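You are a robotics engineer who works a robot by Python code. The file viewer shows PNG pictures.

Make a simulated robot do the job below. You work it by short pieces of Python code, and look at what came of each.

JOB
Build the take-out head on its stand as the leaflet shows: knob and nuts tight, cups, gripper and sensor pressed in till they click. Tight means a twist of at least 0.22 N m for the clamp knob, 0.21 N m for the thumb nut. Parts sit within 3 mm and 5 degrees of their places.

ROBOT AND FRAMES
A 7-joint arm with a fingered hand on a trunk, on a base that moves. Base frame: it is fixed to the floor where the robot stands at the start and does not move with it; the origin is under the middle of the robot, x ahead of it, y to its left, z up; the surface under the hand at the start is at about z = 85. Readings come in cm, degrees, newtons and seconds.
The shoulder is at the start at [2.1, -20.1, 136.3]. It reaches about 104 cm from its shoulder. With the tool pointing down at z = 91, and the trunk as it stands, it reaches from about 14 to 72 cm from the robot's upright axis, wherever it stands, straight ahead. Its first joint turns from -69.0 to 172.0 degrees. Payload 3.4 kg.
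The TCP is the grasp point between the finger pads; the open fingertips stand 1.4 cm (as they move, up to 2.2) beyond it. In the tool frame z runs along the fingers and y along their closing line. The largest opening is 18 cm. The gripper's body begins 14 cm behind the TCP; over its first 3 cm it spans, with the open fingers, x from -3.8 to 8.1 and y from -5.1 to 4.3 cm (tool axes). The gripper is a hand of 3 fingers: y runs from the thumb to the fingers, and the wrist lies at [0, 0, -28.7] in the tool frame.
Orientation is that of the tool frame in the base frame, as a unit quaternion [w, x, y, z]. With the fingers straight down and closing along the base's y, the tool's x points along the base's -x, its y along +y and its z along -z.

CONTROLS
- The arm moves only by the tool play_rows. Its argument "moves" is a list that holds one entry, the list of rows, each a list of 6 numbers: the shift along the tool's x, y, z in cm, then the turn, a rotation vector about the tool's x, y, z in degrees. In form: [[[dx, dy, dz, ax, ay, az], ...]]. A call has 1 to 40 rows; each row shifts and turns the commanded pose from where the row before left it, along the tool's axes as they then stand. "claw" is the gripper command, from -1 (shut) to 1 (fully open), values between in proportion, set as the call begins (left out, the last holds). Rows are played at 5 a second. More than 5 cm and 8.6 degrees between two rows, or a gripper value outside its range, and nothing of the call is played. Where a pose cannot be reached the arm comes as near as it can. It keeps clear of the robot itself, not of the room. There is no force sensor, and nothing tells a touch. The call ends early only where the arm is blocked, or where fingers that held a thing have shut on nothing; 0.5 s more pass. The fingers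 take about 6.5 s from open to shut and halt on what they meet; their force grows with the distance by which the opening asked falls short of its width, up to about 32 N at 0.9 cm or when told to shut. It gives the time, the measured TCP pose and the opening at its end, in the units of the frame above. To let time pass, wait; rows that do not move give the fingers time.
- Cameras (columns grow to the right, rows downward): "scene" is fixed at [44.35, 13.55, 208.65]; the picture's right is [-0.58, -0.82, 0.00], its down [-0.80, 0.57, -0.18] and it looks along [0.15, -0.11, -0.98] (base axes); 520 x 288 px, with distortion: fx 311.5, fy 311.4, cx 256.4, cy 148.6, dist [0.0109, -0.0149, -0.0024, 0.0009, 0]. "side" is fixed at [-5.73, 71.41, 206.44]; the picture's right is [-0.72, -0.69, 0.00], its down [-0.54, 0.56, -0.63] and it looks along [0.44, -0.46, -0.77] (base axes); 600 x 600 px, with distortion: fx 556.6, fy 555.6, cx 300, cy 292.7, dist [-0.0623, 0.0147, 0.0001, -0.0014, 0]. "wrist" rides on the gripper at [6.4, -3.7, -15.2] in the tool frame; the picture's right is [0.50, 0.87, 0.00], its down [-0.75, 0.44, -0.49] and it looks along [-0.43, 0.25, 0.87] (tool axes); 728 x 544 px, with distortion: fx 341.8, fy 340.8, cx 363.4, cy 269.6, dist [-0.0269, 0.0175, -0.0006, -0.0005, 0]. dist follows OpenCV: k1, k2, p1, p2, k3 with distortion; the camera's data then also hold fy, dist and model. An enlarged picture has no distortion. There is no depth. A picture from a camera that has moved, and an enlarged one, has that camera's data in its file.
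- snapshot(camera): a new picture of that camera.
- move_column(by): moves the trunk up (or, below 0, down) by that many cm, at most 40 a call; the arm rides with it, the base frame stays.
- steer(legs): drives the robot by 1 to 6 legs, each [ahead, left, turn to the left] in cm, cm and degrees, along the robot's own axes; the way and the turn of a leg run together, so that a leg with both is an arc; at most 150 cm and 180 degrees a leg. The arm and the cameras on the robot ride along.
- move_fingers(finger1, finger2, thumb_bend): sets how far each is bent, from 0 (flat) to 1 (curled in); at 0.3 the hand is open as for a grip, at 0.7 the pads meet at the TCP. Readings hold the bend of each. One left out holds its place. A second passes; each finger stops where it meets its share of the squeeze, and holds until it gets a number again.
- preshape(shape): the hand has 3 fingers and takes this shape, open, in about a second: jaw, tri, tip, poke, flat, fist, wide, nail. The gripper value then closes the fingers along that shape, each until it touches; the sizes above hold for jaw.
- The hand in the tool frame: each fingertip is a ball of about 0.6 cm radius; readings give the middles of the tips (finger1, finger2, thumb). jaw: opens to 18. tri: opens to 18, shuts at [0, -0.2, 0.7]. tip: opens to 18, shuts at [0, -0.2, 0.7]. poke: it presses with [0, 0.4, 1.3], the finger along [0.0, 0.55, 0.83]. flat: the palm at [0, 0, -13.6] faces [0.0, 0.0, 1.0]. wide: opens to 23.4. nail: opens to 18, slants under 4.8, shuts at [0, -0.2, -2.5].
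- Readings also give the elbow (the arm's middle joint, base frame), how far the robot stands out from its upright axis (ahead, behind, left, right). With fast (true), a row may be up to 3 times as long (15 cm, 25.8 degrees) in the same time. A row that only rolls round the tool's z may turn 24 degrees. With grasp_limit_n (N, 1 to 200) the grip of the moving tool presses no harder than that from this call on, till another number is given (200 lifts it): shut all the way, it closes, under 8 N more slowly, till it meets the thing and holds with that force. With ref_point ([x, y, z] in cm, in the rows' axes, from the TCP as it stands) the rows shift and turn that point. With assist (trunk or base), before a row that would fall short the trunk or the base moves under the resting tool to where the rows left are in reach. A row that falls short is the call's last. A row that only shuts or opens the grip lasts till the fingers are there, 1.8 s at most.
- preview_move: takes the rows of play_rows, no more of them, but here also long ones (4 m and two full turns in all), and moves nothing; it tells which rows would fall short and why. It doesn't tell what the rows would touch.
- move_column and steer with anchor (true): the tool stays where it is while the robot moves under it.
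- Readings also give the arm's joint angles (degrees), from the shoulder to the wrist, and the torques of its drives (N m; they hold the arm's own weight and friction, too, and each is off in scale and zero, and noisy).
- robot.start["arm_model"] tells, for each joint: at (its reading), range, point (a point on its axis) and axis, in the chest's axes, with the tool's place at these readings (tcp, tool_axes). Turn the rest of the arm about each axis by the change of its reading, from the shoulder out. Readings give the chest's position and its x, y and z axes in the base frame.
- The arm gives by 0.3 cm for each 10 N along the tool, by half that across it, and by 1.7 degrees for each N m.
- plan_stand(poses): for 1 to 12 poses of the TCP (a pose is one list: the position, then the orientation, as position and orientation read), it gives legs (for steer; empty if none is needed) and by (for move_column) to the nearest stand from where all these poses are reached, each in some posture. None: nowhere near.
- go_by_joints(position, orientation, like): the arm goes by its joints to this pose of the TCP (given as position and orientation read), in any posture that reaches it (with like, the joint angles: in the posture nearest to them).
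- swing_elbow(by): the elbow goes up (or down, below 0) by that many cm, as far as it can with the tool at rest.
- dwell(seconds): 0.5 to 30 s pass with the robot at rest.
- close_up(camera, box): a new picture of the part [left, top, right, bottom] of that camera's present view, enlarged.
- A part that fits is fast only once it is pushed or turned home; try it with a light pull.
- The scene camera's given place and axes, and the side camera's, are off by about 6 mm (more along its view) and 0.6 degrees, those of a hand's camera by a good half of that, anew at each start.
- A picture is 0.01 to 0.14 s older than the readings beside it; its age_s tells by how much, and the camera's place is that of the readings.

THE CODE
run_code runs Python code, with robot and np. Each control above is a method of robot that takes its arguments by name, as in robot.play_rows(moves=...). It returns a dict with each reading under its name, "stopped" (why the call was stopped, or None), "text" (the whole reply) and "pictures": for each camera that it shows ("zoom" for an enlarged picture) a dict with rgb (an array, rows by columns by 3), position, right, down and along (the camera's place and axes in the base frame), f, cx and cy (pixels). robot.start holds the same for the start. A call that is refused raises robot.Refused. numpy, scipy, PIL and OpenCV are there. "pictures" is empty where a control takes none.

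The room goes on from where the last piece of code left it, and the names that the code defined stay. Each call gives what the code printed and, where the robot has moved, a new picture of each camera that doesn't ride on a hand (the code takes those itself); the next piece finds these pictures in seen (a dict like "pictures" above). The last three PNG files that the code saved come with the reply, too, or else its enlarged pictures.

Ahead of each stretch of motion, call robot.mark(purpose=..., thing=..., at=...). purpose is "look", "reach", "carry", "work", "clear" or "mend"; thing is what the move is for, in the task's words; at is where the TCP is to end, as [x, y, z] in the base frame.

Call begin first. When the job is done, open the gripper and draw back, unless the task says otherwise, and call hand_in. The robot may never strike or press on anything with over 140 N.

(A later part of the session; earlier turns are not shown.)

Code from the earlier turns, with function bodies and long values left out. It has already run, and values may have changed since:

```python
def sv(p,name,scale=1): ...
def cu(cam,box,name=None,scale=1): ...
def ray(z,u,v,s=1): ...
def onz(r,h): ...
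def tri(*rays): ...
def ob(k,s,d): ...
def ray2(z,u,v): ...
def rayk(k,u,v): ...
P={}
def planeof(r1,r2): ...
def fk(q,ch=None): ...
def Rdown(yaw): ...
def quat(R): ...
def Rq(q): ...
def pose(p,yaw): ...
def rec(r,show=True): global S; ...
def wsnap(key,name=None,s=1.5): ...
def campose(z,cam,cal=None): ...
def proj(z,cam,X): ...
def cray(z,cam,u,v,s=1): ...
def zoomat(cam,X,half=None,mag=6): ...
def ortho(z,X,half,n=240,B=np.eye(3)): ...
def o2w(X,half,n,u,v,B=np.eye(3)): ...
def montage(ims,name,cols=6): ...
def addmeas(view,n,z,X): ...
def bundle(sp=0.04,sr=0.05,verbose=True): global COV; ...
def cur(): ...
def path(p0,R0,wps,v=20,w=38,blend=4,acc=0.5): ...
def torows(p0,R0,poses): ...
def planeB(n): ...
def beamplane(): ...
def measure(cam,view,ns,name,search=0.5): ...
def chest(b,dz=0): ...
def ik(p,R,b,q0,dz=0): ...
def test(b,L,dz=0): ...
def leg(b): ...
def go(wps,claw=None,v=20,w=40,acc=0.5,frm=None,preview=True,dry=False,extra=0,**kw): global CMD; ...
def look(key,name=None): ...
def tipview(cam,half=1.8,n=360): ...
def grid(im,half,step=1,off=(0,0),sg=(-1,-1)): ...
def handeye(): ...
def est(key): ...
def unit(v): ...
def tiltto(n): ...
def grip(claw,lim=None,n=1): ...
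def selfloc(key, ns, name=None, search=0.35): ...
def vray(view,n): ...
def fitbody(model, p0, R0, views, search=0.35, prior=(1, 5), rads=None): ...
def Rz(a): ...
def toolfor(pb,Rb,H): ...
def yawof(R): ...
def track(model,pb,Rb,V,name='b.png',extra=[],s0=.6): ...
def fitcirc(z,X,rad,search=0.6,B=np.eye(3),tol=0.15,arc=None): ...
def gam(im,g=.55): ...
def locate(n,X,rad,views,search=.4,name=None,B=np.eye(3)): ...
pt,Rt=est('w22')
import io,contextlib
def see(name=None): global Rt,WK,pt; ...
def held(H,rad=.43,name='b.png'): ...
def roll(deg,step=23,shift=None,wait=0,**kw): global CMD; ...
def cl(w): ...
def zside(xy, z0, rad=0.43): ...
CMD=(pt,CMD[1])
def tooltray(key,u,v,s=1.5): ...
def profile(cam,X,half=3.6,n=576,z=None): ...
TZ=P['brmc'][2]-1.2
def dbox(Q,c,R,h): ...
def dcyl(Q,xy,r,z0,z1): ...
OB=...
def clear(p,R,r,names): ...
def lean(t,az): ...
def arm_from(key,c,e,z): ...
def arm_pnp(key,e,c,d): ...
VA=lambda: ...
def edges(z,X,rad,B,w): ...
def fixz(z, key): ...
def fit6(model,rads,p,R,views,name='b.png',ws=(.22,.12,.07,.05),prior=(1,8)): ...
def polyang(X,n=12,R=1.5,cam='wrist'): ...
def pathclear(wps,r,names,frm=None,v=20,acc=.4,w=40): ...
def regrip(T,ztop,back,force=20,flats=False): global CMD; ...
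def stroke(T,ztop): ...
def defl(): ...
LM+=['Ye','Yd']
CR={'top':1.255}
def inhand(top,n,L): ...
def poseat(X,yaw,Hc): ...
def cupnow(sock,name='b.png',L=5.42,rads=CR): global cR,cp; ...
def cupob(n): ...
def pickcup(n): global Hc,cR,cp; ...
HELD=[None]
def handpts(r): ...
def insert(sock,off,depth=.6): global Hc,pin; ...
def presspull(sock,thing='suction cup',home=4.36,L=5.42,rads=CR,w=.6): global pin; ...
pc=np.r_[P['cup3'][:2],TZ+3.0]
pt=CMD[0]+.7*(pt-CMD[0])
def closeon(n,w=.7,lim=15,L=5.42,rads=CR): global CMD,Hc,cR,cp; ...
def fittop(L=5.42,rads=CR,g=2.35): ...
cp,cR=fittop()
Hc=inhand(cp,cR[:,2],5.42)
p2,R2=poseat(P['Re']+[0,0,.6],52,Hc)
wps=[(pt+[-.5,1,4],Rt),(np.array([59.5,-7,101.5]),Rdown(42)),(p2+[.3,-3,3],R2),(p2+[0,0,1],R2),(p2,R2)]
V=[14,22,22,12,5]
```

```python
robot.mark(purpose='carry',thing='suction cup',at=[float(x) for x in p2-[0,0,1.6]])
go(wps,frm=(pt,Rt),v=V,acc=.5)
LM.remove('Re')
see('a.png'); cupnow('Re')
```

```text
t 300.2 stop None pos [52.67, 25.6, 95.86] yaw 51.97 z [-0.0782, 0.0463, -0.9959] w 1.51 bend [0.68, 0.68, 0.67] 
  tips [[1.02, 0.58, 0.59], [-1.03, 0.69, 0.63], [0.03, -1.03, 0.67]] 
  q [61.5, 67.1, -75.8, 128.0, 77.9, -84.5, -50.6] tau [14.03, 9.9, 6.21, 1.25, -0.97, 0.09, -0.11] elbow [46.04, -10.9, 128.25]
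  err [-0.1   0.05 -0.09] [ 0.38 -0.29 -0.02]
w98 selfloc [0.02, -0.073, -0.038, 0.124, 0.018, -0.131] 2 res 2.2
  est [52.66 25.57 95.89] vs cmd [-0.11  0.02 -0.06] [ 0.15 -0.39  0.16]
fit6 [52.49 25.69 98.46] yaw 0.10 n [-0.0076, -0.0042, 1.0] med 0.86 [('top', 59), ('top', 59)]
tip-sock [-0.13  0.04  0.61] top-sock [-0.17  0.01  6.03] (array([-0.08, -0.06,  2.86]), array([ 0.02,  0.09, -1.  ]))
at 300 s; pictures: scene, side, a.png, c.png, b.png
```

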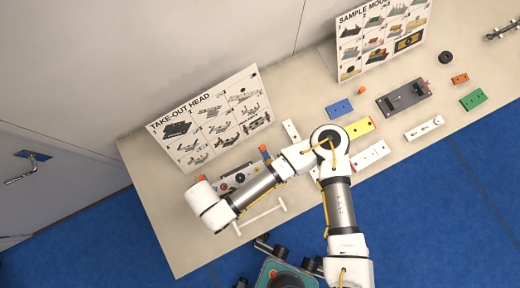

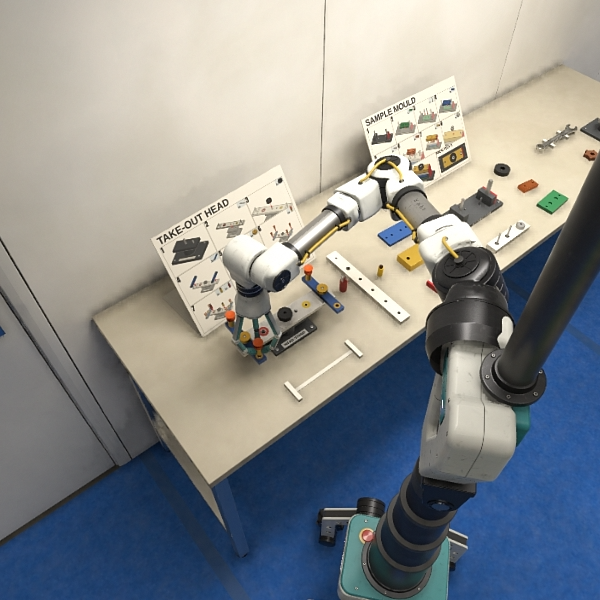

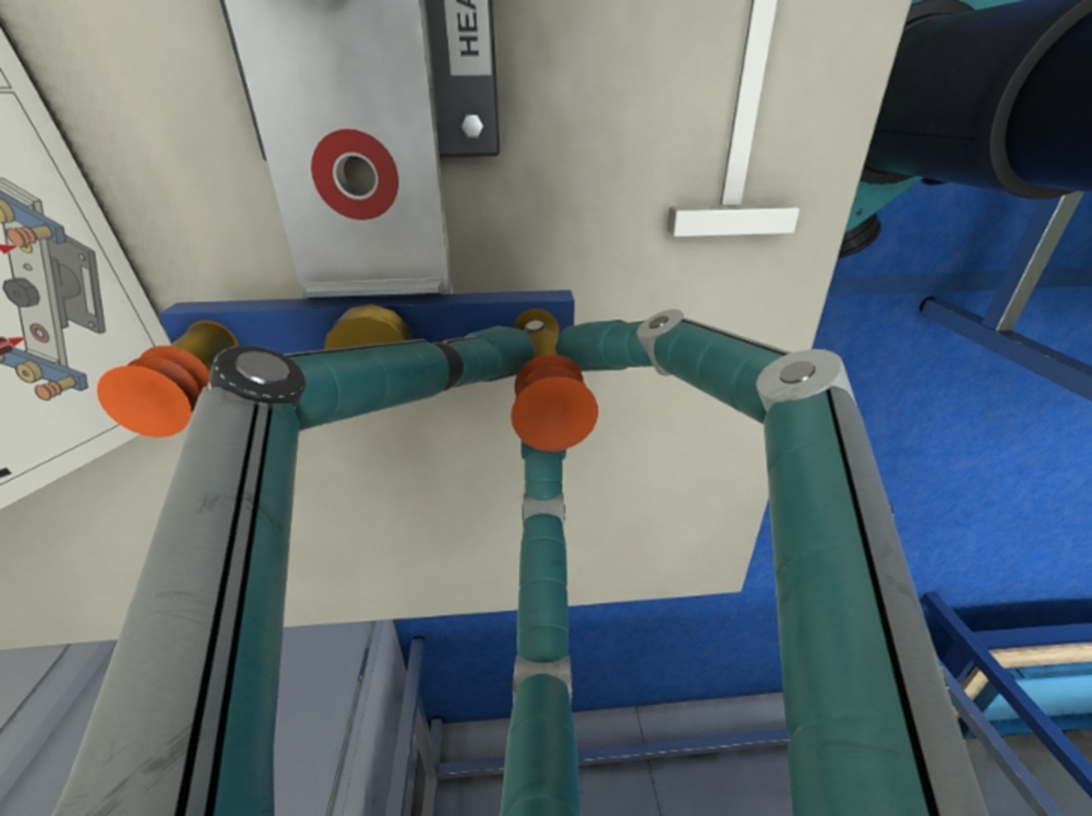

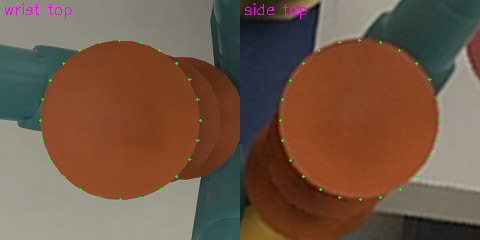

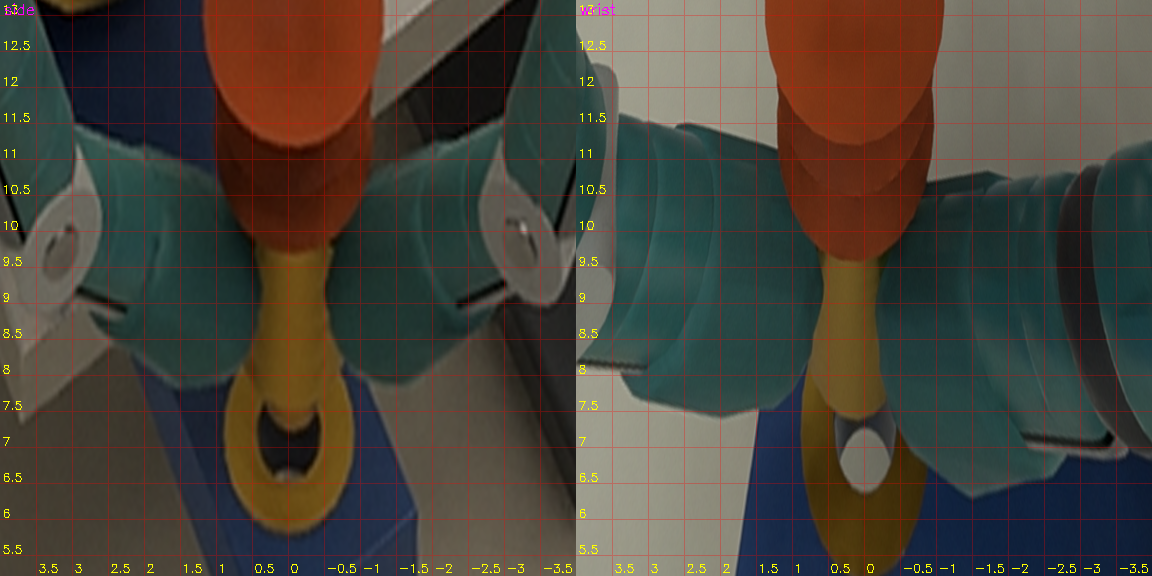

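```python
insert('Re',[-.11,.04,.61]); cupnow('Re')
assert cp[2]-P['Re'][2]<4.98 and np.linalg.norm((cp-P['Re'])[:2])<.25
presspull('Re')
```

```text
t 301.7 stop None pos [52.89, 25.46, 94.88] yaw 51.97 z [-0.0782, 0.0463, -0.9959] w 1.53 bend [0.68, 0.68, 0.67] 
  tips [[0.98, 0.68, 0.56], [-1.03, 0.69, 0.63], [0.03, -1.03, 0.67]] 
  q [60.4, 67.1, -76.3, 127.3, 76.8, -83.4, -51.1] tau [13.24, 10.67, 5.71, 1.05, -0.81, -0.28, -0.03] elbow [45.73, -11.18, 127.69]
  err [ 0.12 -0.07  0.2 ] [ 0.23  0.1  -0.18]
w99 selfloc [0.114, -0.011, -0.004, 0.055, 0.036, -0.076] 2 res 1.9
  est [52.74 25.41 94.85] vs cmd [-0.03 -0.12  0.17] [0.06 0.06 0.08]
fit6 [52.55 25.47 97.42] yaw -0.50 n [-0.012, -0.0328, 0.9994] med 0.75 [('top', 60), ('top', 58)]
tip-sock [-0.05 -0.03 -0.43] top-sock [-0.11 -0.21  4.98] (array([-0.15, -0.01,  2.86]), array([ 0.05,  0.08, -1.  ]))
Traceback (most recent call last):
  File "code104", line 2, in <module>
    assert cp[2]-P['Re'][2]<4.98 and np.linalg.norm((cp-P['Re'])[:2])<.25
           ^^^^^^^^^^^^^^^^^^^^^^^^^^^^^^^^^^^^^^^^^^^^^^^^^^^^^^^^^^^^^^
AssertionError
at 302 s; pictures: scene, side, c.png, b.png
```

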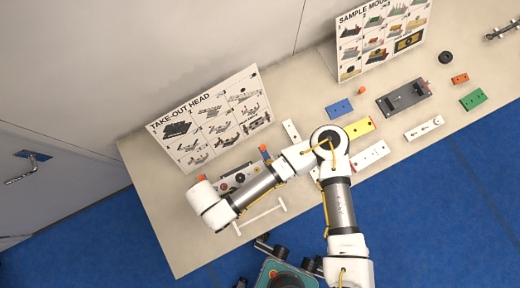

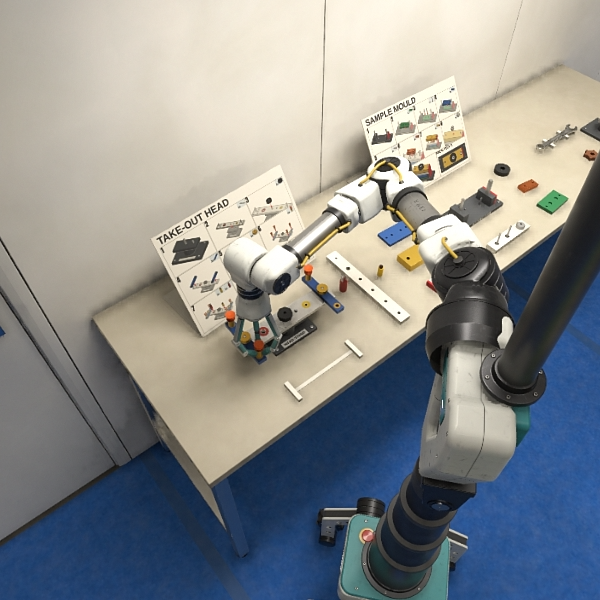

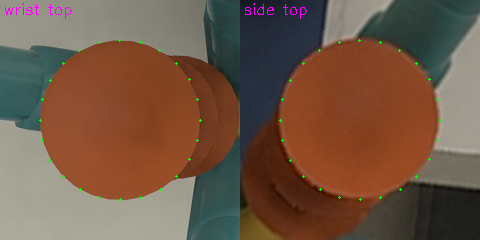

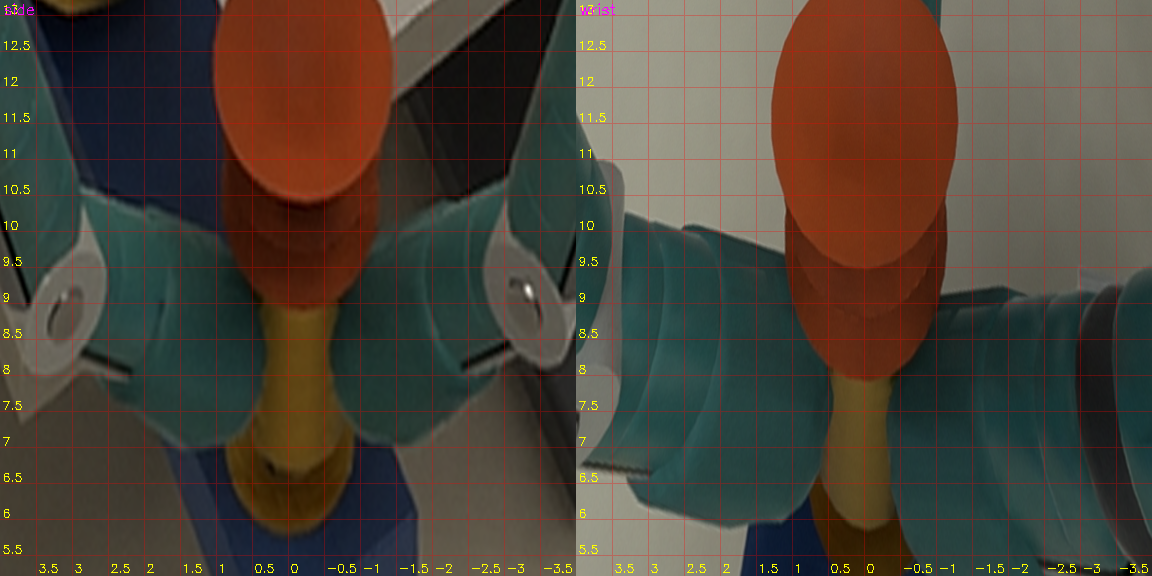

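```python
presspull('Re')
```

```text
t 303.2 stop None pos [53.04, 25.43, 93.96] yaw 51.97 z [-0.0764, 0.0427, -0.9962] w 1.6 bend [0.68, 0.68, 0.67] 
  tips [[0.98, 0.68, 0.56], [-1.03, 0.69, 0.63], [0.04, -0.82, 0.56]] 
  q [59.7, 66.6, -76.7, 126.4, 75.9, -82.7, -51.3] tau [11.11, 7.15, 4.4, 0.45, -0.65, 0.43, -0.07] elbow [45.46, -10.8, 127.48]
  err [ 0.22 -0.19  0.43] [ 0.02 -0.   -0.18]
w100 selfloc [-0.059, -0.046, 0.016, 0.103, 0.006, -0.204] 2 res 3.4
  est [52.85 25.48 94.05] vs cmd [ 0.03 -0.15  0.52] [ 0.14 -0.07 -0.02]
fit6 [52.62 25.65 96.73] yaw -0.02 n [-0.0041, 0.0002, 1.0] med 0.96 [('top', 60), ('top', 58)]
tip-sock [-0.02 -0.03 -1.12] top-sock [-0.05 -0.03  4.3 ] (array([-0.04,  0.03,  2.76]), array([ 0.01,  0.09, -1.  ]))
dtau [-2.13 -3.52 -1.31 -0.6   0.16  0.71 -0.04]
t 304.4 stop None pos [52.92, 25.36, 94.29] yaw 51.96 z [-0.0809, 0.0428, -0.9958] w 1.58 bend [0.68, 0.68, 0.67] 
  tips [[0.95, 0.78, 0.62], [-1.03, 0.69, 0.63], [0.04, -0.82, 0.56]] 
  q [59.8, 66.6, -76.5, 126.8, 76.1, -83.1, -51.1] tau [16.9, 8.63, 7.84, 2.26, -1.18, 0.14, 0.05] elbow [45.86, -10.94, 127.56]
  err [ 0.1  -0.26 -0.07] [ 0.03  0.25 -0.17]
w101 selfloc [0.11, 0.038, 0.176, 0.058, 0.059, -0.224] 2 res 3.7
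  est [52.83 25.47 94.15] vs cmd [ 0.01 -0.15 -0.21] [-0.05  0.12 -0.01]
fit6 [52.63 25.65 96.73] yaw 0.23 n [-0.0022, -0.0012, 1.0] med 0.86 [('top', 59), ('top', 58)]
tip-sock [-0.02 -0.03 -1.12] top-sock [-0.03 -0.03  4.3 ] (array([-0.07,  0.01,  2.85]), array([ 0.02,  0.09, -1.  ]))
dtau [ 3.66 -2.04  2.13  1.21 -0.37  0.42  0.08] rise 0.00045331694873596007
at 304 s; pictures: scene, side, a.png, c.png, b.png
```

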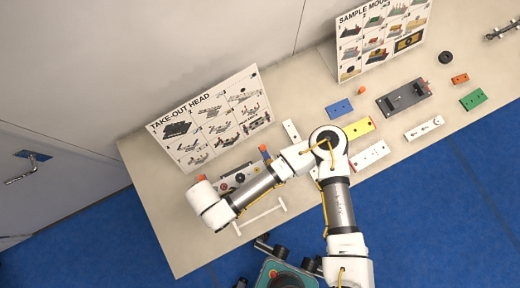

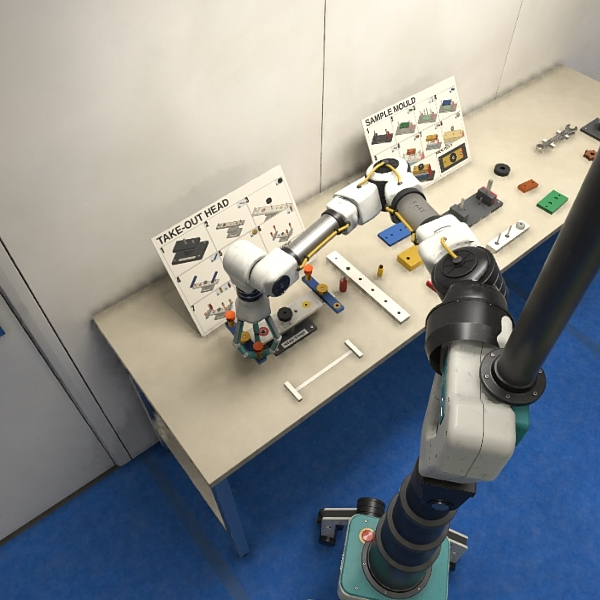

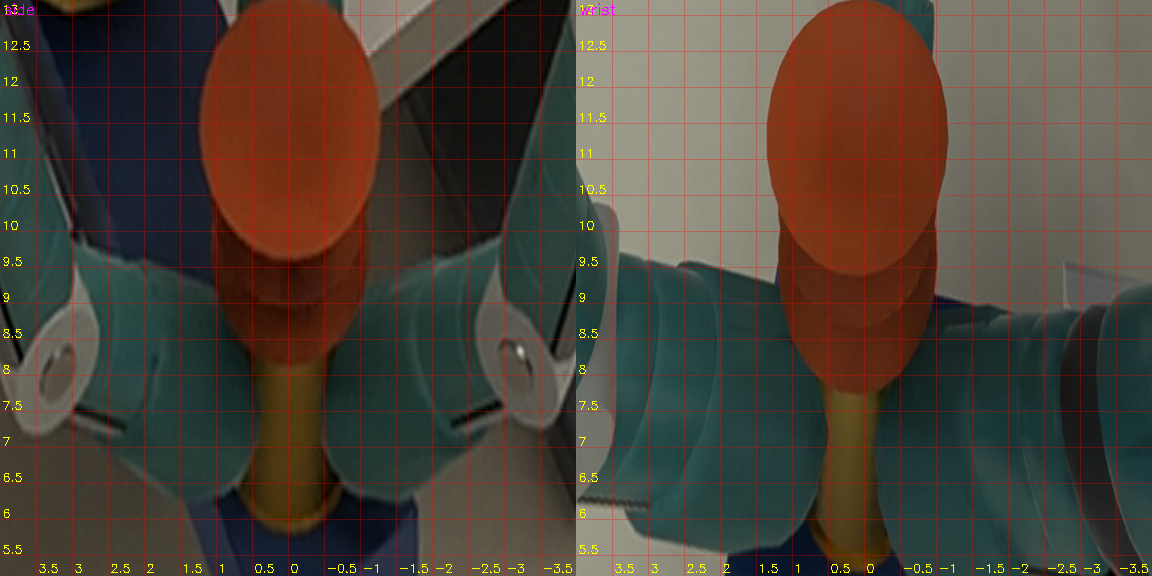

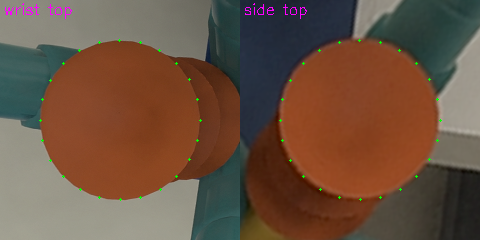

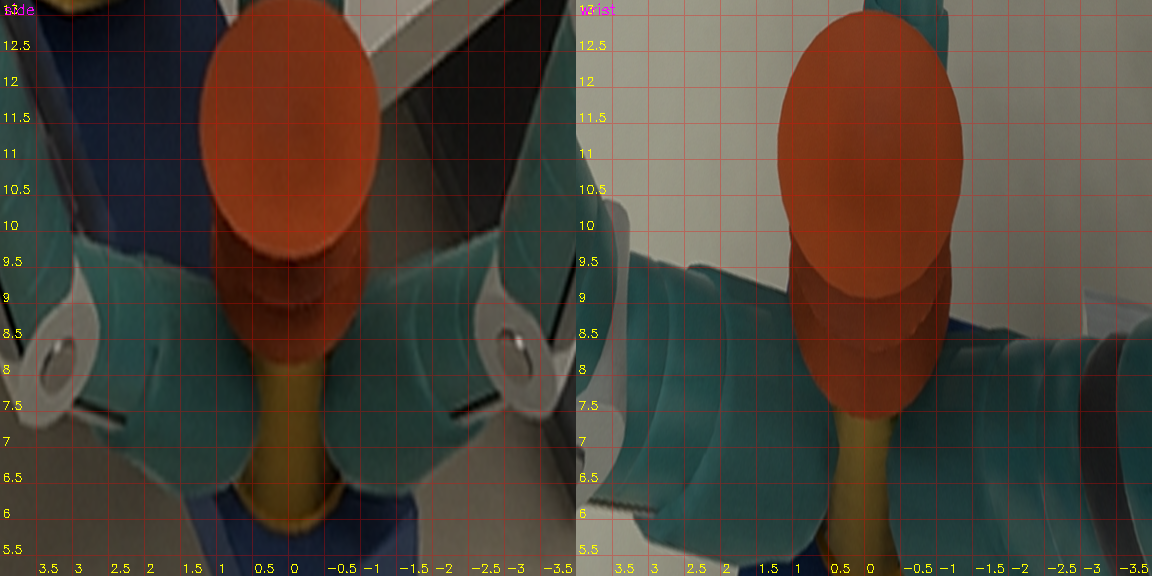

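```python
P['cup3']=cp.copy(); LM.append('cup3'); HELD[0]=None
c4=P['cup4'].copy(); P['cup4']=P['Ye']+[0,0,4.3]
def scan(X,r,skip):
    out=[]
    for y in range(0,120,10):
        c=clear(X,Rdown(y),r,[n for n in OB if n not in skip]); n=min(c,key=c.get); out.append('%d:%s %.1f'%(y,n,c[n]))
    print('  '.join(out))
print('grip pick'); scan(np.r_[P['grip'][:2],TZ+3.7],2.5,['grip'])
print('grip put'); scan(P['Bred']+[0,0,2.7],2.5,['beam'])
print('sens pick'); scan(np.r_[P['sens'][:2],TZ+3.2],2.3,['sens'])
print('sens put'); scan(P['Byel']+[0,0,2.2],2.3,['beam'])
print('cup4 put'); scan(P['Ye']+[0,0,1.8],2.8,['cup4','armY'])
P['cup4']=c4
test((-3.5,12.3,35),[('cup4',np.r_[c4[:2],88.2],28),('Ye',P['Ye']+[0,0,2],38),('g',np.r_[P['grip'][:2],89],0),('g',np.r_[P['grip'][:2],89],120),('R',P['Bred']+[0,0,2.7],103),('R',P['Bred']+[0,0,2.7],43),('s',np.r_[P['sens'][:2],88.4],30),('Y',P['Byel']+[0,0,2.2],45)])
cu('side',[270,230,320,280],'a.png',1.6)
z=zoomat('side',c4,14); sv(z,'b.png',1.4)
z=zoomat('scene',c4,14); sv(z,'c.png',1.8)
```

```text
grip pick
0:rack 1.6  10:rack 1.7  20:beam 1.0  30:beam 0.5  40:beam 0.2  50:beam 0.1  60:beam 0.1  70:beam 0.3  80:beam 0.6  90:beam 1.1  100:rack 1.6  110:rack 1.6
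grip put
0:cup2 0.9  10:cup2 0.9  20:nutR 0.9  30:nutR 0.3  40:nutR -0.0  50:nutR -0.1  60:nutR -0.1  70:nutR 0.2  80:nutR 0.6  90:cup3 1.1  100:cup3 0.9  110:cup3 1.1
sens pick
0:rack 2.3  10:rack 1.9  20:rack 1.7  30:rack 1.5  40:rack 1.4  50:rack 1.4  60:rack 1.4  70:rack 1.5  80:rack 1.6  90:rack 1.8  100:rack 2.1  110:rack 2.4
sens put
0:nutY -0.3  10:nutY -0.0  20:nutY 0.5  30:cup1 1.0  40:cup1 0.8  50:knob 0.9  60:knob 0.9  70:cup4 1.1  80:nutY 0.8  90:nutY 0.2  100:nutY -0.2  110:nutY -0.3
cup4 put
0:beam 1.5  10:beam 1.7  20:beam 1.9  30:beam 1.8  40:beam 1.6  50:nutY 1.4  60:nutY 0.9  70:nutY 0.5  80:nutY 0.3  90:nutY 0.4  100:nutY 0.6  110:nutY 1.1
stand (-3.5, 12.3, 35)
   cup4 [  54.   97.  -98.   66.  116.  -53. -123.] 0.0 elbow [ 30. -36. 137.]
   Ye [ 52.  86. -76. 132.  72. -74. -45.] 0.0 elbow [ 36. -32. 134.]
   g [ 50.  90. -81. 118.  74. -62. -23.] 0.0 elbow [ 34. -33. 135.]
   g [  50.   90.  -81.  118.   74.  -62. -143.] 0.0 elbow [ 34. -33. 135.]
   R [  58.   54.  -70.  106.   71.  -89. -109.] 0.0 elbow [ 44. -15. 124.]
   R [ 58.  54. -70. 106.  71. -89. -49.] 0.0 elbow [ 44. -15. 124.]
   s [ 53. 103. -94. 120.  76. -51. -64.] 0.0 elbow [ 28. -37. 140.]
   Y [ 53.  75. -71. 118.  74. -79. -57.] 0.0 elbow [ 40. -27. 130.]
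at 304 s; pictures: a.png, b.png, c.png
```

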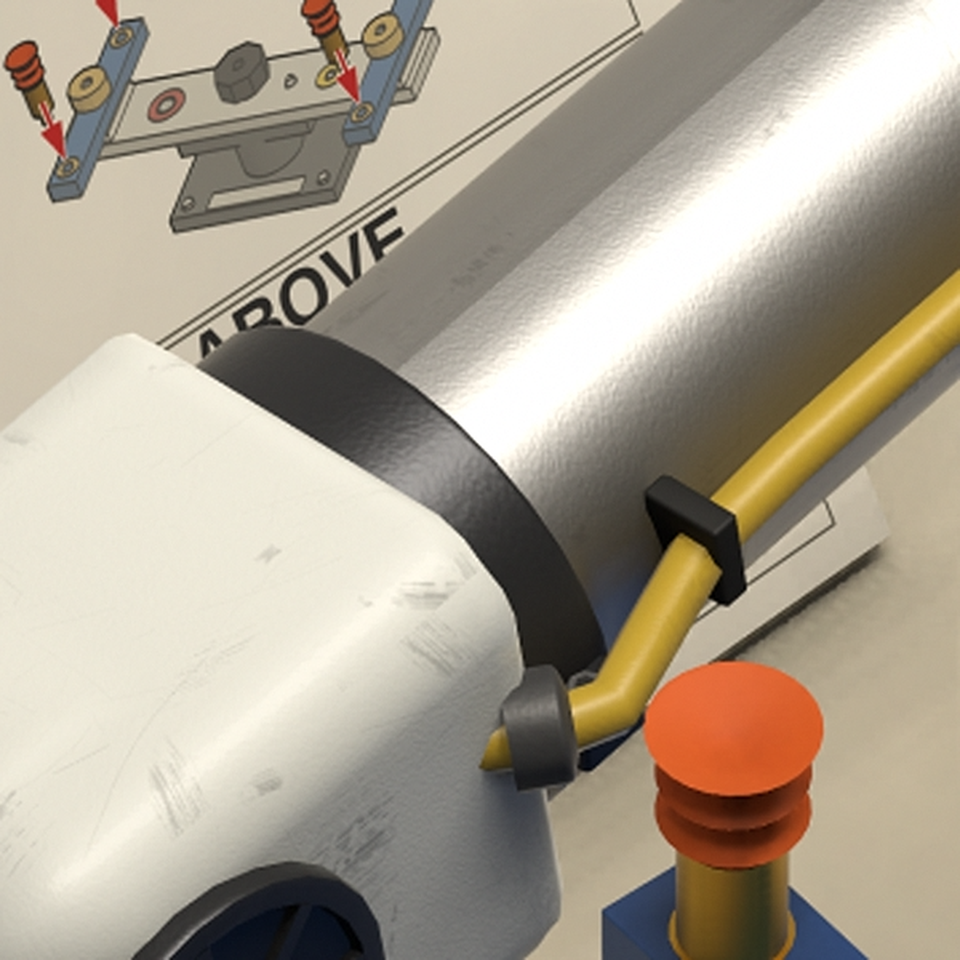

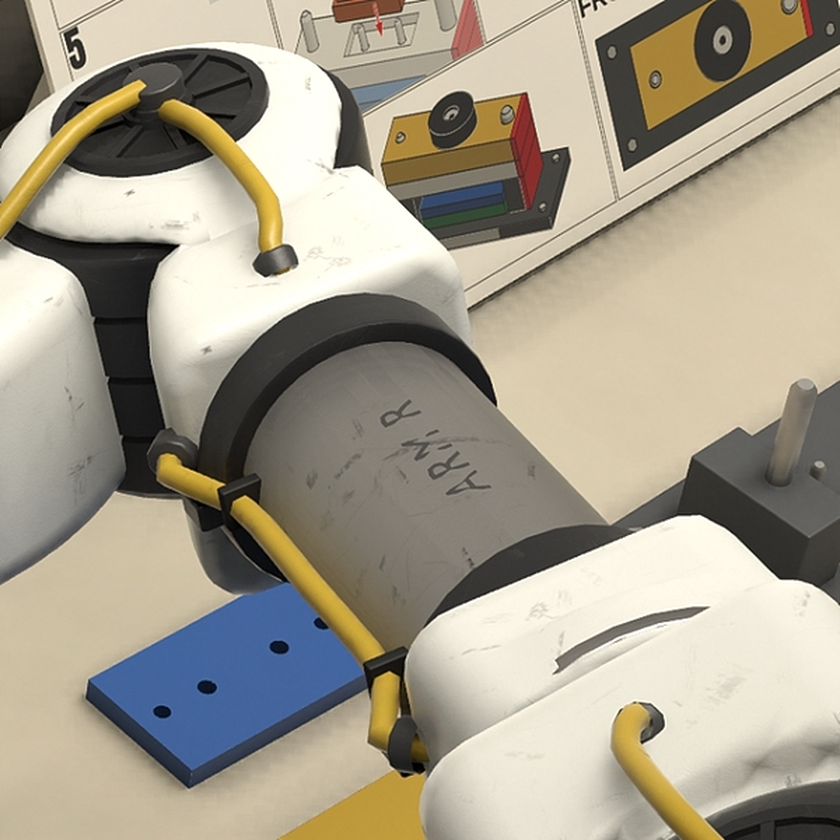

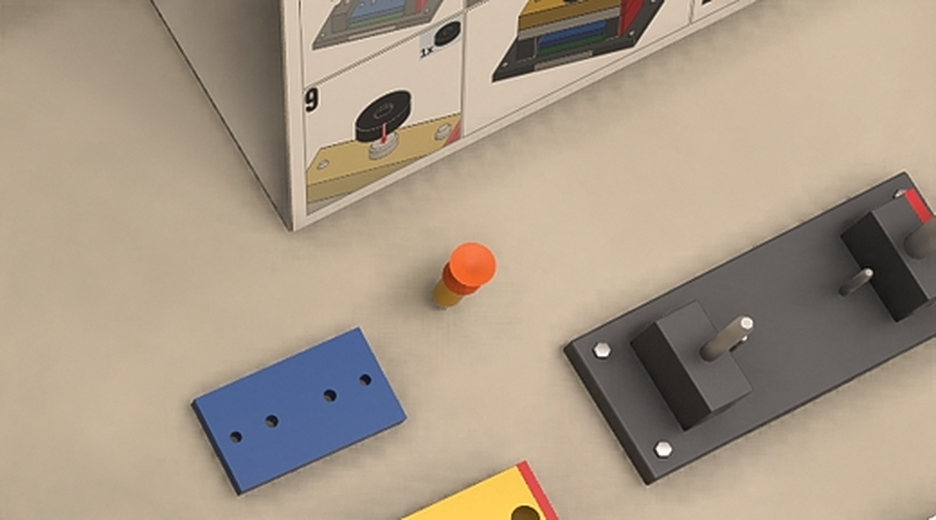

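```python
robot.mark(purpose='clear',thing='suction cup',at=[float(x) for x in CMD[0]+[0,0,7]])
grip(cl(4.4),n=1)
go([(CMD[0]+[0,0,7],CMD[1])],v=12,acc=.4)
pc=np.r_[P['cup4'][:2],TZ+3.0]; Rc=Rdown(28)
robot.mark(purpose='reach',thing='suction cup',at=[float(x) for x in pc])
L=leg((-3.5,12.3,35)); print(L)
r=rec(robot.steer(legs=[L])); print(r['text']); CMD=cur()
see('a.png')
```

```text
t 305.8 stop None pos [52.97, 25.51, 94.48] yaw 52.12 z [-0.0774, 0.0445, -0.996] w 4.38 bend [0.6, 0.6, 0.6] 
  tips [[2.34, 1.41, 0.7], [-2.37, 1.41, 0.69], [0.06, -2.82, 0.7]] 
  q [60.0, 66.7, -76.4, 126.9, 76.3, -83.2, -51.1] tau [14.15, 10.28, 6.37, 1.56, -0.86, 0.05, -0.05] elbow [45.91, -10.91, 127.55]
t 307.3 stop None pos [52.92, 25.5, 101.44] yaw 52.12 z [-0.0765, 0.0427, -0.9962] w 4.39 bend [0.6, 0.6, 0.6] 
  tips [[2.34, 1.41, 0.7], [-2.37, 1.41, 0.69], [0.06, -2.82, 0.7]] 
  q [65.7, 67.9, -71.3, 129.8, 84.5, -90.1, -49.9] tau [15.07, 7.61, 6.57, 1.03, -0.73, -0.08, 0.03] elbow [46.08, -11.28, 129.78]
  err [ 0.1  -0.12  0.08] [ 0.03 -0.   -0.02]
[-11.770001506772324, -8.148271462441734, 3.1999999999999993]
t 309.2 stop None pos [47.86, 15.07, 101.41] yaw 55.20 z [-0.0803, 0.0414, -0.9959] w 4.39 bend [0.6, 0.6, 0.6] 
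  tips [[2.34, 1.41, 0.7], [-2.37, 1.41, 0.69], [0.06, -2.82, 0.7]] 
  q [65.7, 67.9, -71.3, 129.7, 84.5, -90.0, -50.0] tau [14.39, 8.0, 6.39, 0.99, -0.85, 0.06, 0.04] elbow [43.26, -22.27, 129.94]
time: 309.2
position: [47.86, 15.07, 101.41]
orientation: [-0.026, -0.463, 0.885, 0.037]
width: 4.39
shape: jaw
bend: [0.6, 0.6, 0.6]
fingertips: [[2.34, 1.41, 0.7], [-2.37, 1.41, 0.69], [0.06, -2.82, 0.7]]
joint angles: [65.7, 67.9, -71.3, 129.7, 84.5, -90.0, -50.0]
joint torques: [14.39, 8.0, 6.39, 0.99, -0.85, 0.06, 0.04]
elbow: [43.26, -22.27, 129.94]
trunk travel left (down, up): [-46.5, 7.7]
robot x, y, heading: [-3.2, 12.46, 35.1]
stands out: [49.8, 28.6, 26.1, 62.9]
chest position: [-2.61, 11.99, 135.96]
chest axes: [[0.8174, 0.576, -0.0052], [-0.576, 0.8175, 0.0053], [0.0073, -0.0014, 1.0]]
w102 selfloc [0.057, -0.007, 0.047, 0.091, 0.071, -0.096] 4 res 1.7
  est [ 47.78  15.16 101.33] vs cmd [-0.08  0.09 -0.08] [-0.17 -0.1   0.17]
at 309 s; pictures: scene, side, a.png
```

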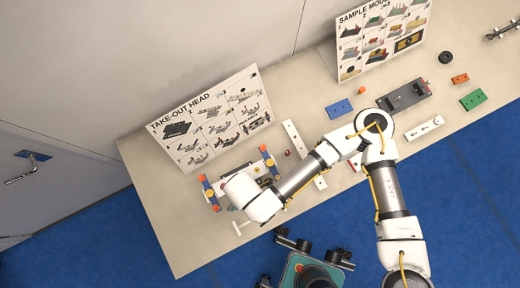

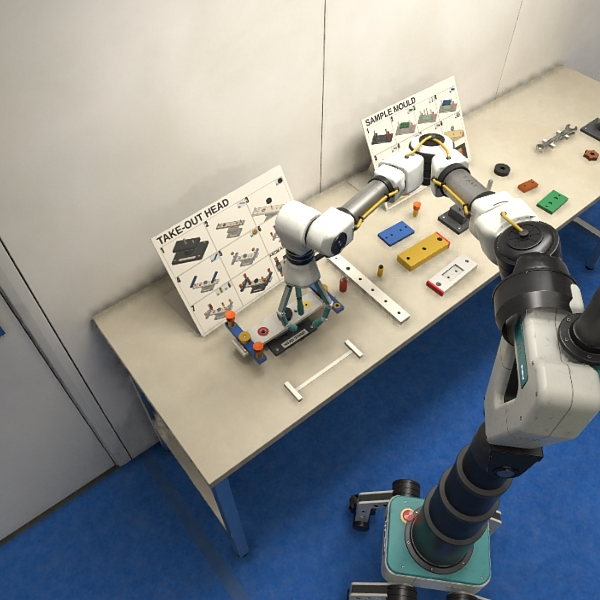

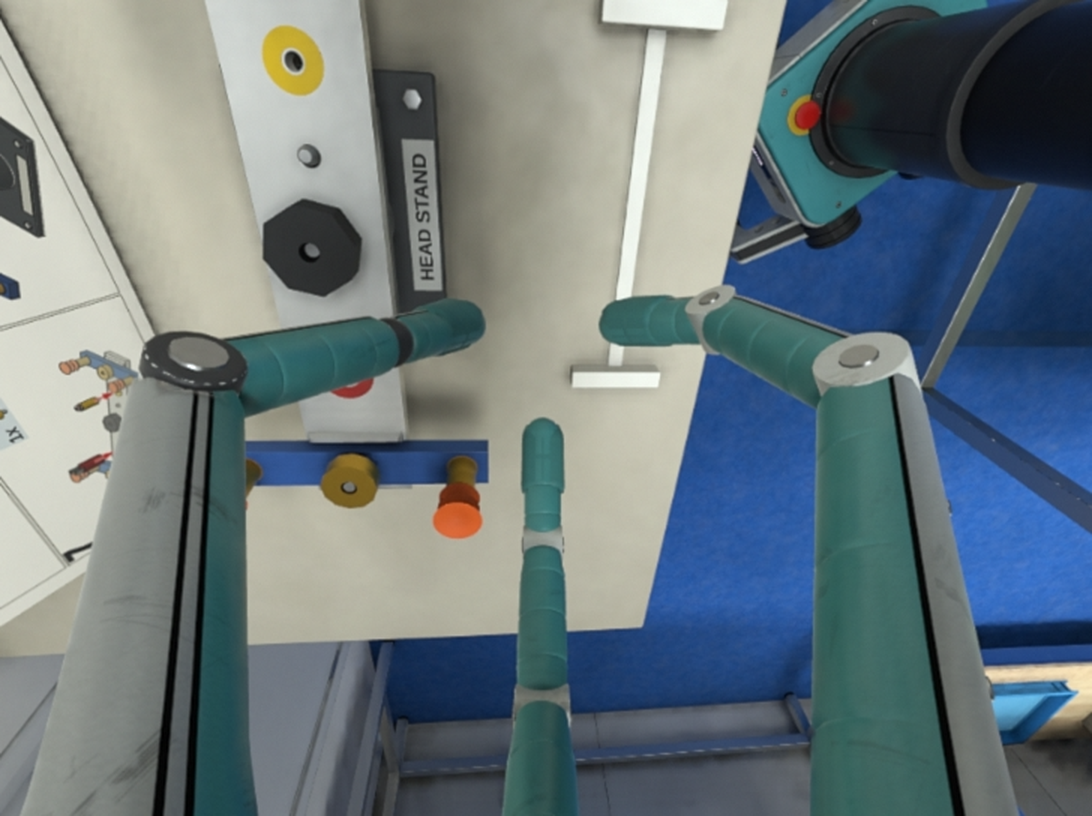

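```python
X,ims=locate('_c',P['cup4'],1.255,[('scene','c'),('side','s')]); print(P['cup4'])
wps=[(pc+[-.5,3,8],Rc),(pc+[0,0,6],Rc),(pc+[0,0,4.2],Rc)]
V=[23,15,8]
assert pathclear(wps,2.8,list(OB),v=V,acc=.5)>.8
go(wps,frm=(pt,Rt),v=V,acc=.5)
LM.append('cup4')
see('a.png')
X,ims=locate('_c',P['cup4'],1.255,[('wrist',WK),('side','s')],name='b.png')
z=zoomat('side',c4,14); sv(z,'c.png',1.4)
```

```text
_c [ 58.57 -47.81  90.68] [0.0030321121785124566, 0.0030321121785123564]
[ 58.6  -47.85  90.64]
clear {'cup4': 1.21}
t 314.0 stop None pos [58.41, -47.86, 92.32] yaw 27.91 z [0.0015, 0.0024, -1.0] w 4.39 bend [0.6, 0.6, 0.6] 
  tips [[2.34, 1.41, 0.7], [-2.37, 1.41, 0.69], [0.06, -2.82, 0.7]] 
  q [57.8, 104.8, -94.0, 75.0, 109.0, -58.3, -118.2] tau [1.16, 20.32, 5.28, -2.23, -0.91, -0.07, 0.06] elbow [27.0, -37.35, 139.23]
  err [-0.19 -0.01 -0.1 ] [ 0.14 -0.08 -0.09]
w103 selfloc [0.075, -0.045, 0.043, 0.043, 0.002, -0.029] 3 res 1.3
  est [ 58.44 -47.83  92.32] vs cmd [-0.15  0.03 -0.1 ] [0.11 0.02 0.03]
_c [ 58.6  -47.85  90.64] [0.00012012694487494931, 0.00012012694487565437]
at 314 s; pictures: scene, side, a.png, b.png, c.png
```

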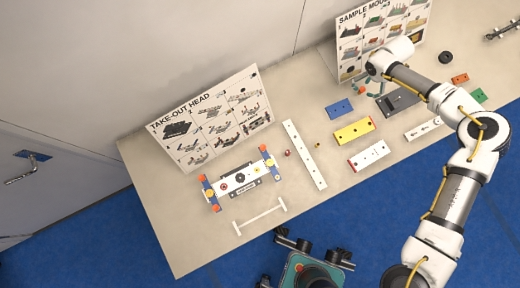

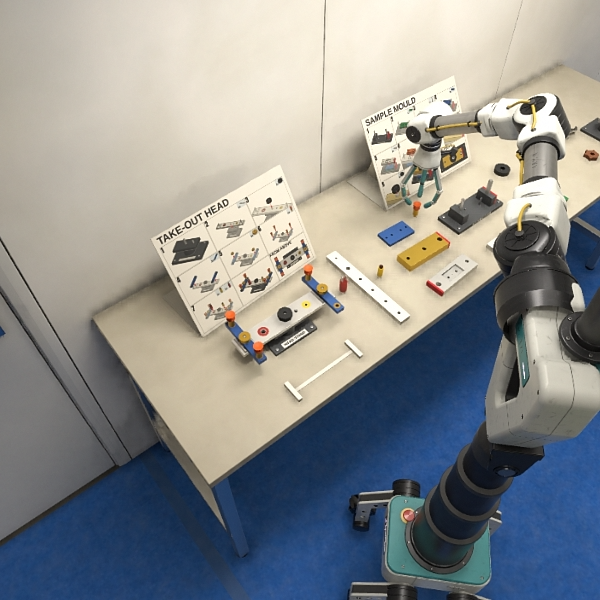

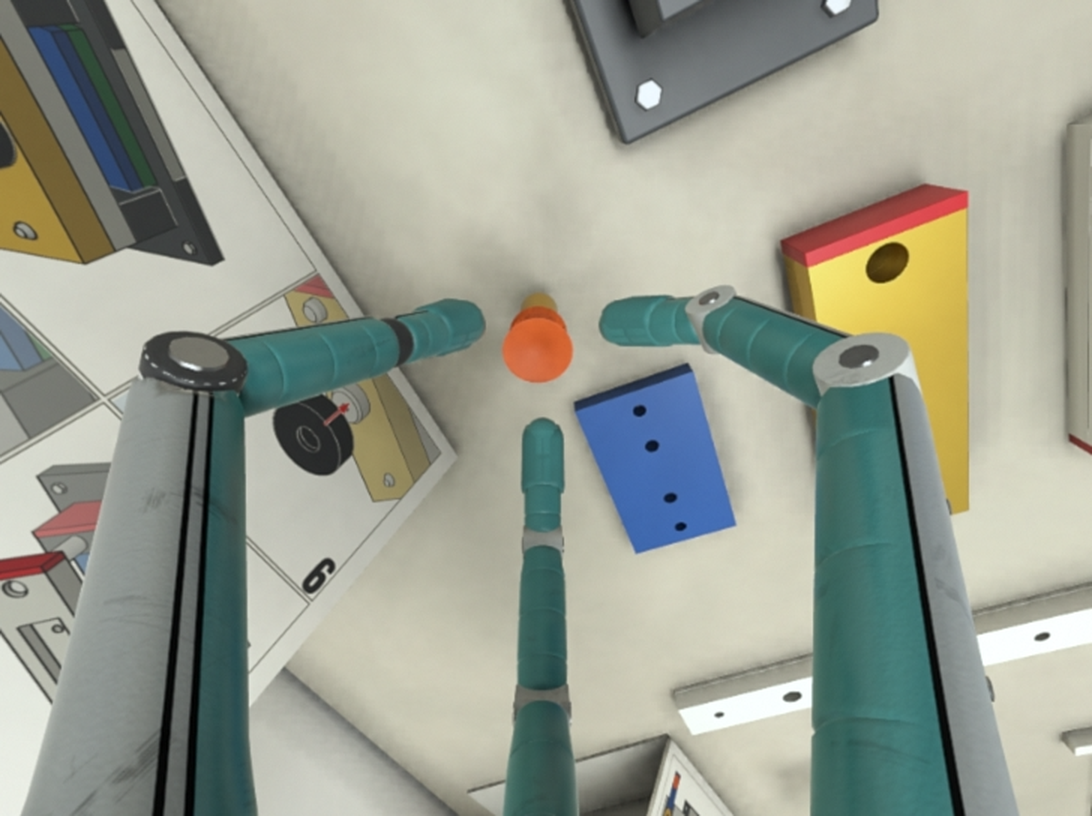

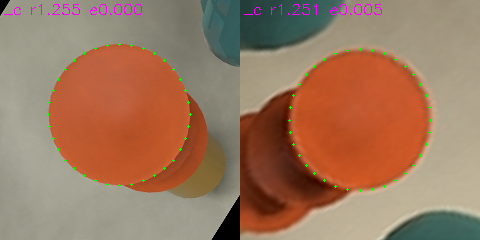

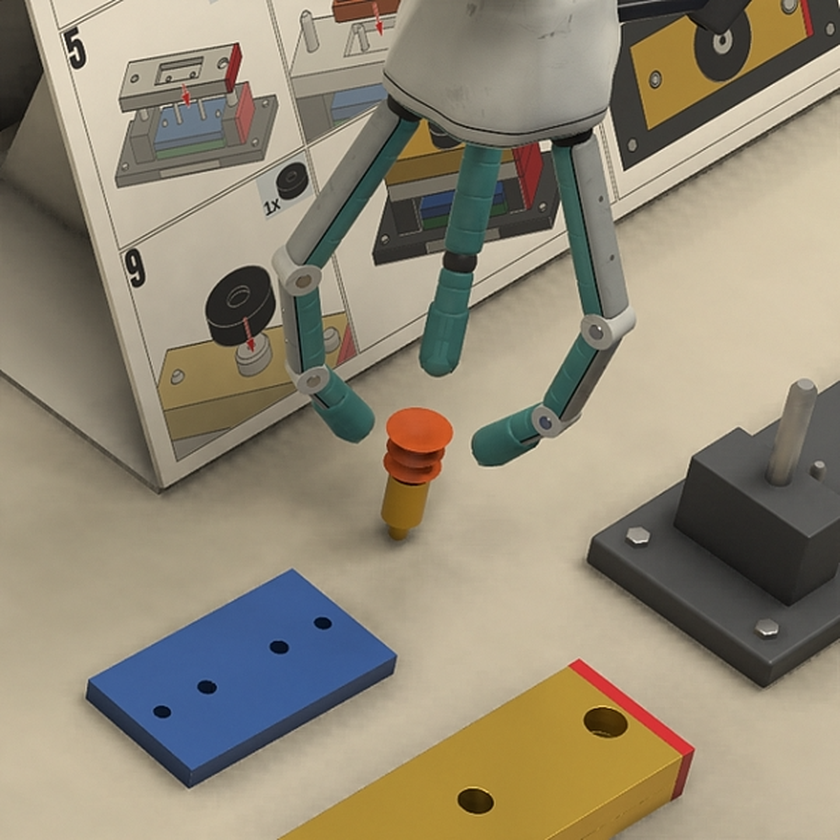

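```python
def closeon(n,w=.7,lim=15):
    d=-.7*(pt-pc); d[2]=0
    if np.linalg.norm(d)<.06: d*=0
    if n in LM: LM.remove(n)
    rec(robot.play_rows(moves=[[[float(x) for x in np.r_[Rt.T@d,0,0,0]]]+[[0.]*6]*(4 if d.any() else 0)],claw=float(cl(w)),grasp_limit_n=lim))
    see('a.png')
go([(pc,Rc)],frm=(CMD[0]+.6*(pt-CMD[0]),CMD[1]),v=6,acc=.4,claw=cl(3.8))
see(); assert np.linalg.norm((pt-pc)[:2])<.3
closeon('cup4')
cp,cR=fittop(); Hc=inhand(cp,cR[:,2],5.42); print(Hc)
```

```text
t 315.6 stop None pos [58.87, -47.95, 88.23] yaw 27.91 z [0.0015, 0.0024, -1.0] w 3.74 bend [0.62, 0.62, 0.62] 
  tips [[2.24, 1.21, 0.71], [-2.29, 1.15, 0.72], [0.07, -2.51, 0.83]] 
  q [56.8, 100.5, -98.8, 70.8, 112.6, -53.3, -120.5] tau [1.81, 20.9, 4.62, -2.85, -0.81, 0.06, 0.04] elbow [29.13, -36.38, 137.71]
  err [ 0.27 -0.1   0.01] [ 0.14 -0.08 -0.09]
w104 selfloc [-0.018, -0.007, -0.033, 0.007, 0.03, -0.058] 2 res 1.0
  est [ 58.63 -47.87  88.24] vs cmd [ 0.03 -0.02  0.02] [ 0.09 -0.06 -0.01]
t 317.0 stop None pos [58.66, -47.83, 88.27] yaw 27.91 z [0.0015, 0.0024, -1.0] w 1.31 bend [0.67, 0.67, 0.68] 
  tips [[1.04, 0.6, 0.77], [-1.09, 0.56, 0.67], [-0.02, -1.05, 0.62]] 
  q [56.7, 100.6, -98.8, 71.0, 112.5, -53.3, -120.3] tau [2.21, 21.0, 4.82, -2.81, -0.79, 0.02, 0.01] elbow [28.92, -36.41, 137.47]
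w105 selfloc [0.065, -0.053, -0.021, 0.018, 0.041, -0.044] 1 res 1.1
  est [ 58.6  -47.79  88.23] vs cmd [0.   0.07 0.  ] [ 0.1  -0.09  0.07]
fit6 [ 58.32 -47.44  90.75] yaw 0.14 n [-0.0607, 0.0691, 0.9958] med 0.49 [('top', 60), ('top', 57)]
(array([-0.02, -0.05,  2.87]), array([ 0.02,  0.09, -1.  ]))
at 317 s; pictures: scene, side, a.png, c.png
```

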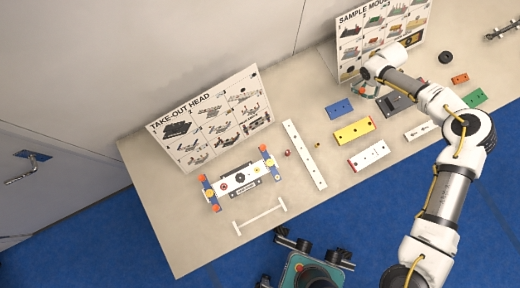

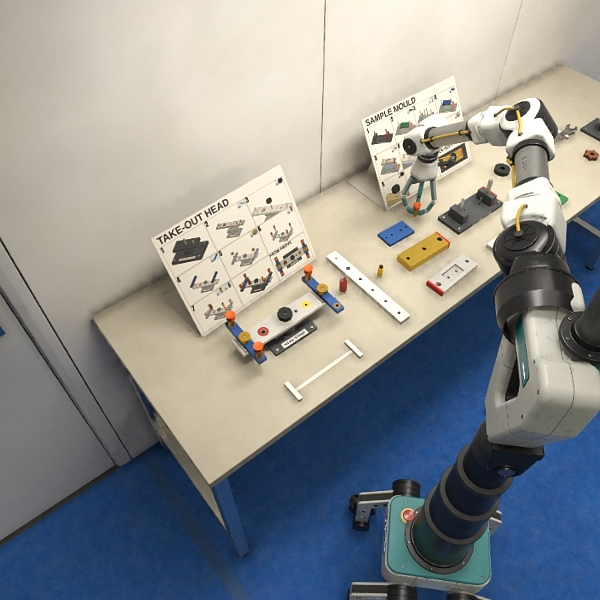

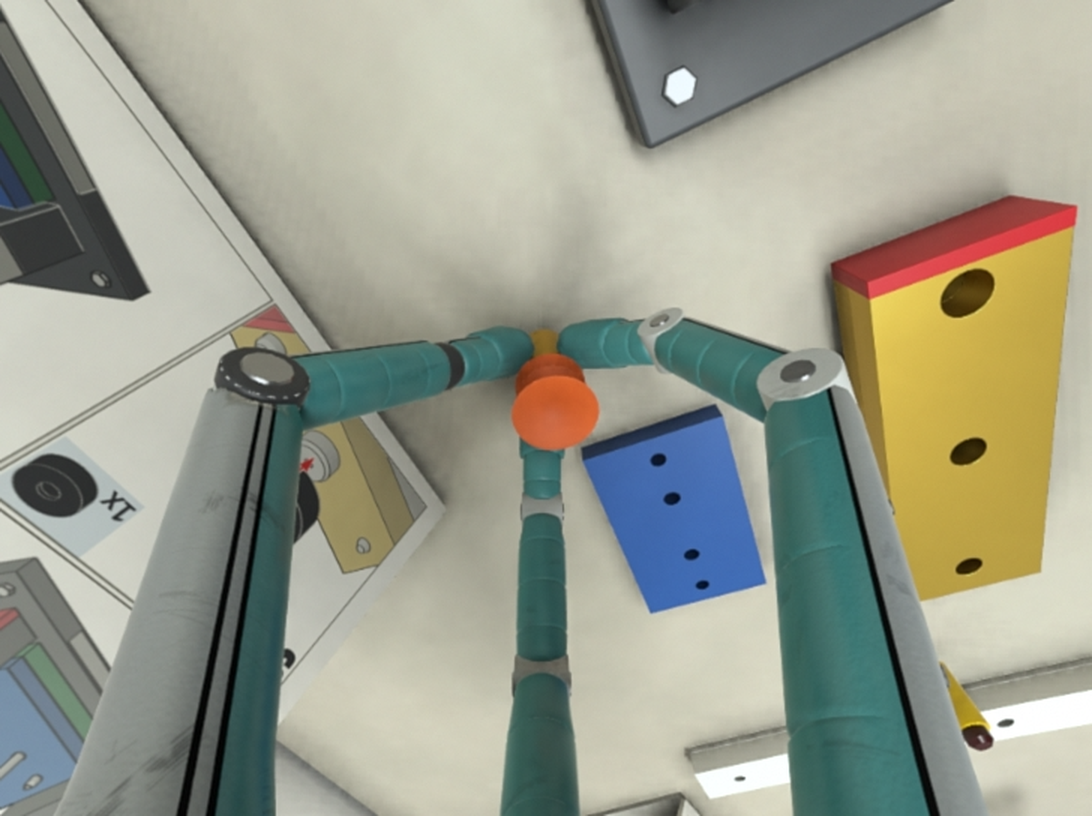

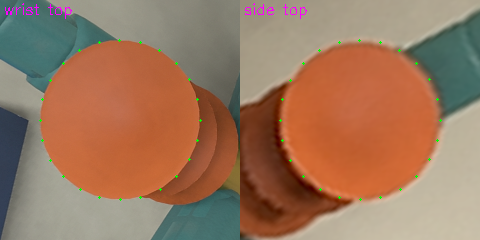

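```python
HELD[0]=.8
Hc=((Hc[0]+np.array([-.08,-.08,2.88]))/2,Hc[1])
p2,R2=poseat(P['Ye']+[0,0,.6],38,Hc)
wps=[(pt+[0,0,5.5],Rt),(np.array([54,-25,97.3]),Rdown(33)),(p2+[.3,-2.5,2.2],R2),(p2+[0,0,1],R2),(p2,R2)]
V=[14,22,22,12,5]
assert pathclear(wps,1.1,[n for n in OB if n!='cup4'],v=V,acc=.5)>.4
robot.mark(purpose='carry',thing='suction cup',at=[float(x) for x in p2-[0,0,1.6]])
go(wps,frm=(pt,Rt),v=V,acc=.5)
LM.remove('Ye')
see('a.png'); cupnow('Ye')
```

```text
clear {'armY': 0.49}
t 321.7 stop None pos [49.48, 0.61, 95.83] yaw 37.90 z [-0.0738, 0.0612, -0.9954] w 1.17 bend [0.67, 0.67, 0.68] 
  tips [[1.04, 0.6, 0.77], [-1.16, 0.76, 0.74], [0.0, -0.97, 0.73]] 
  q [54.0, 89.1, -73.0, 131.5, 81.3, -73.8, -50.0] tau [8.42, 14.66, 6.4, 0.74, -0.76, -0.03, -0.05] elbow [35.24, -32.29, 134.68]
  err [ 0.13 -0.1  -0.06] [ 0.09  0.2  -0.04]
w106 selfloc [-0.079, -0.025, 0.022, 0.15, -0.003, -0.172] 4 res 2.9
  est [49.34  0.69 95.79] vs cmd [-0.   -0.02 -0.1 ] [0.04 0.17 0.03]
fit6 [49.25  0.82 98.28] yaw 0.01 n [0.0187, -0.0188, 0.9996] med 0.72 [('top', 60), ('top', 60)]
tip-sock [-0.07  0.06  0.44] top-sock [ 0.03 -0.04  5.86] (array([-0.05,  0.03,  2.94]), array([ 0.02,  0.07, -1.  ]))
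at 322 s; pictures: scene, side, a.png, c.png, b.png
```

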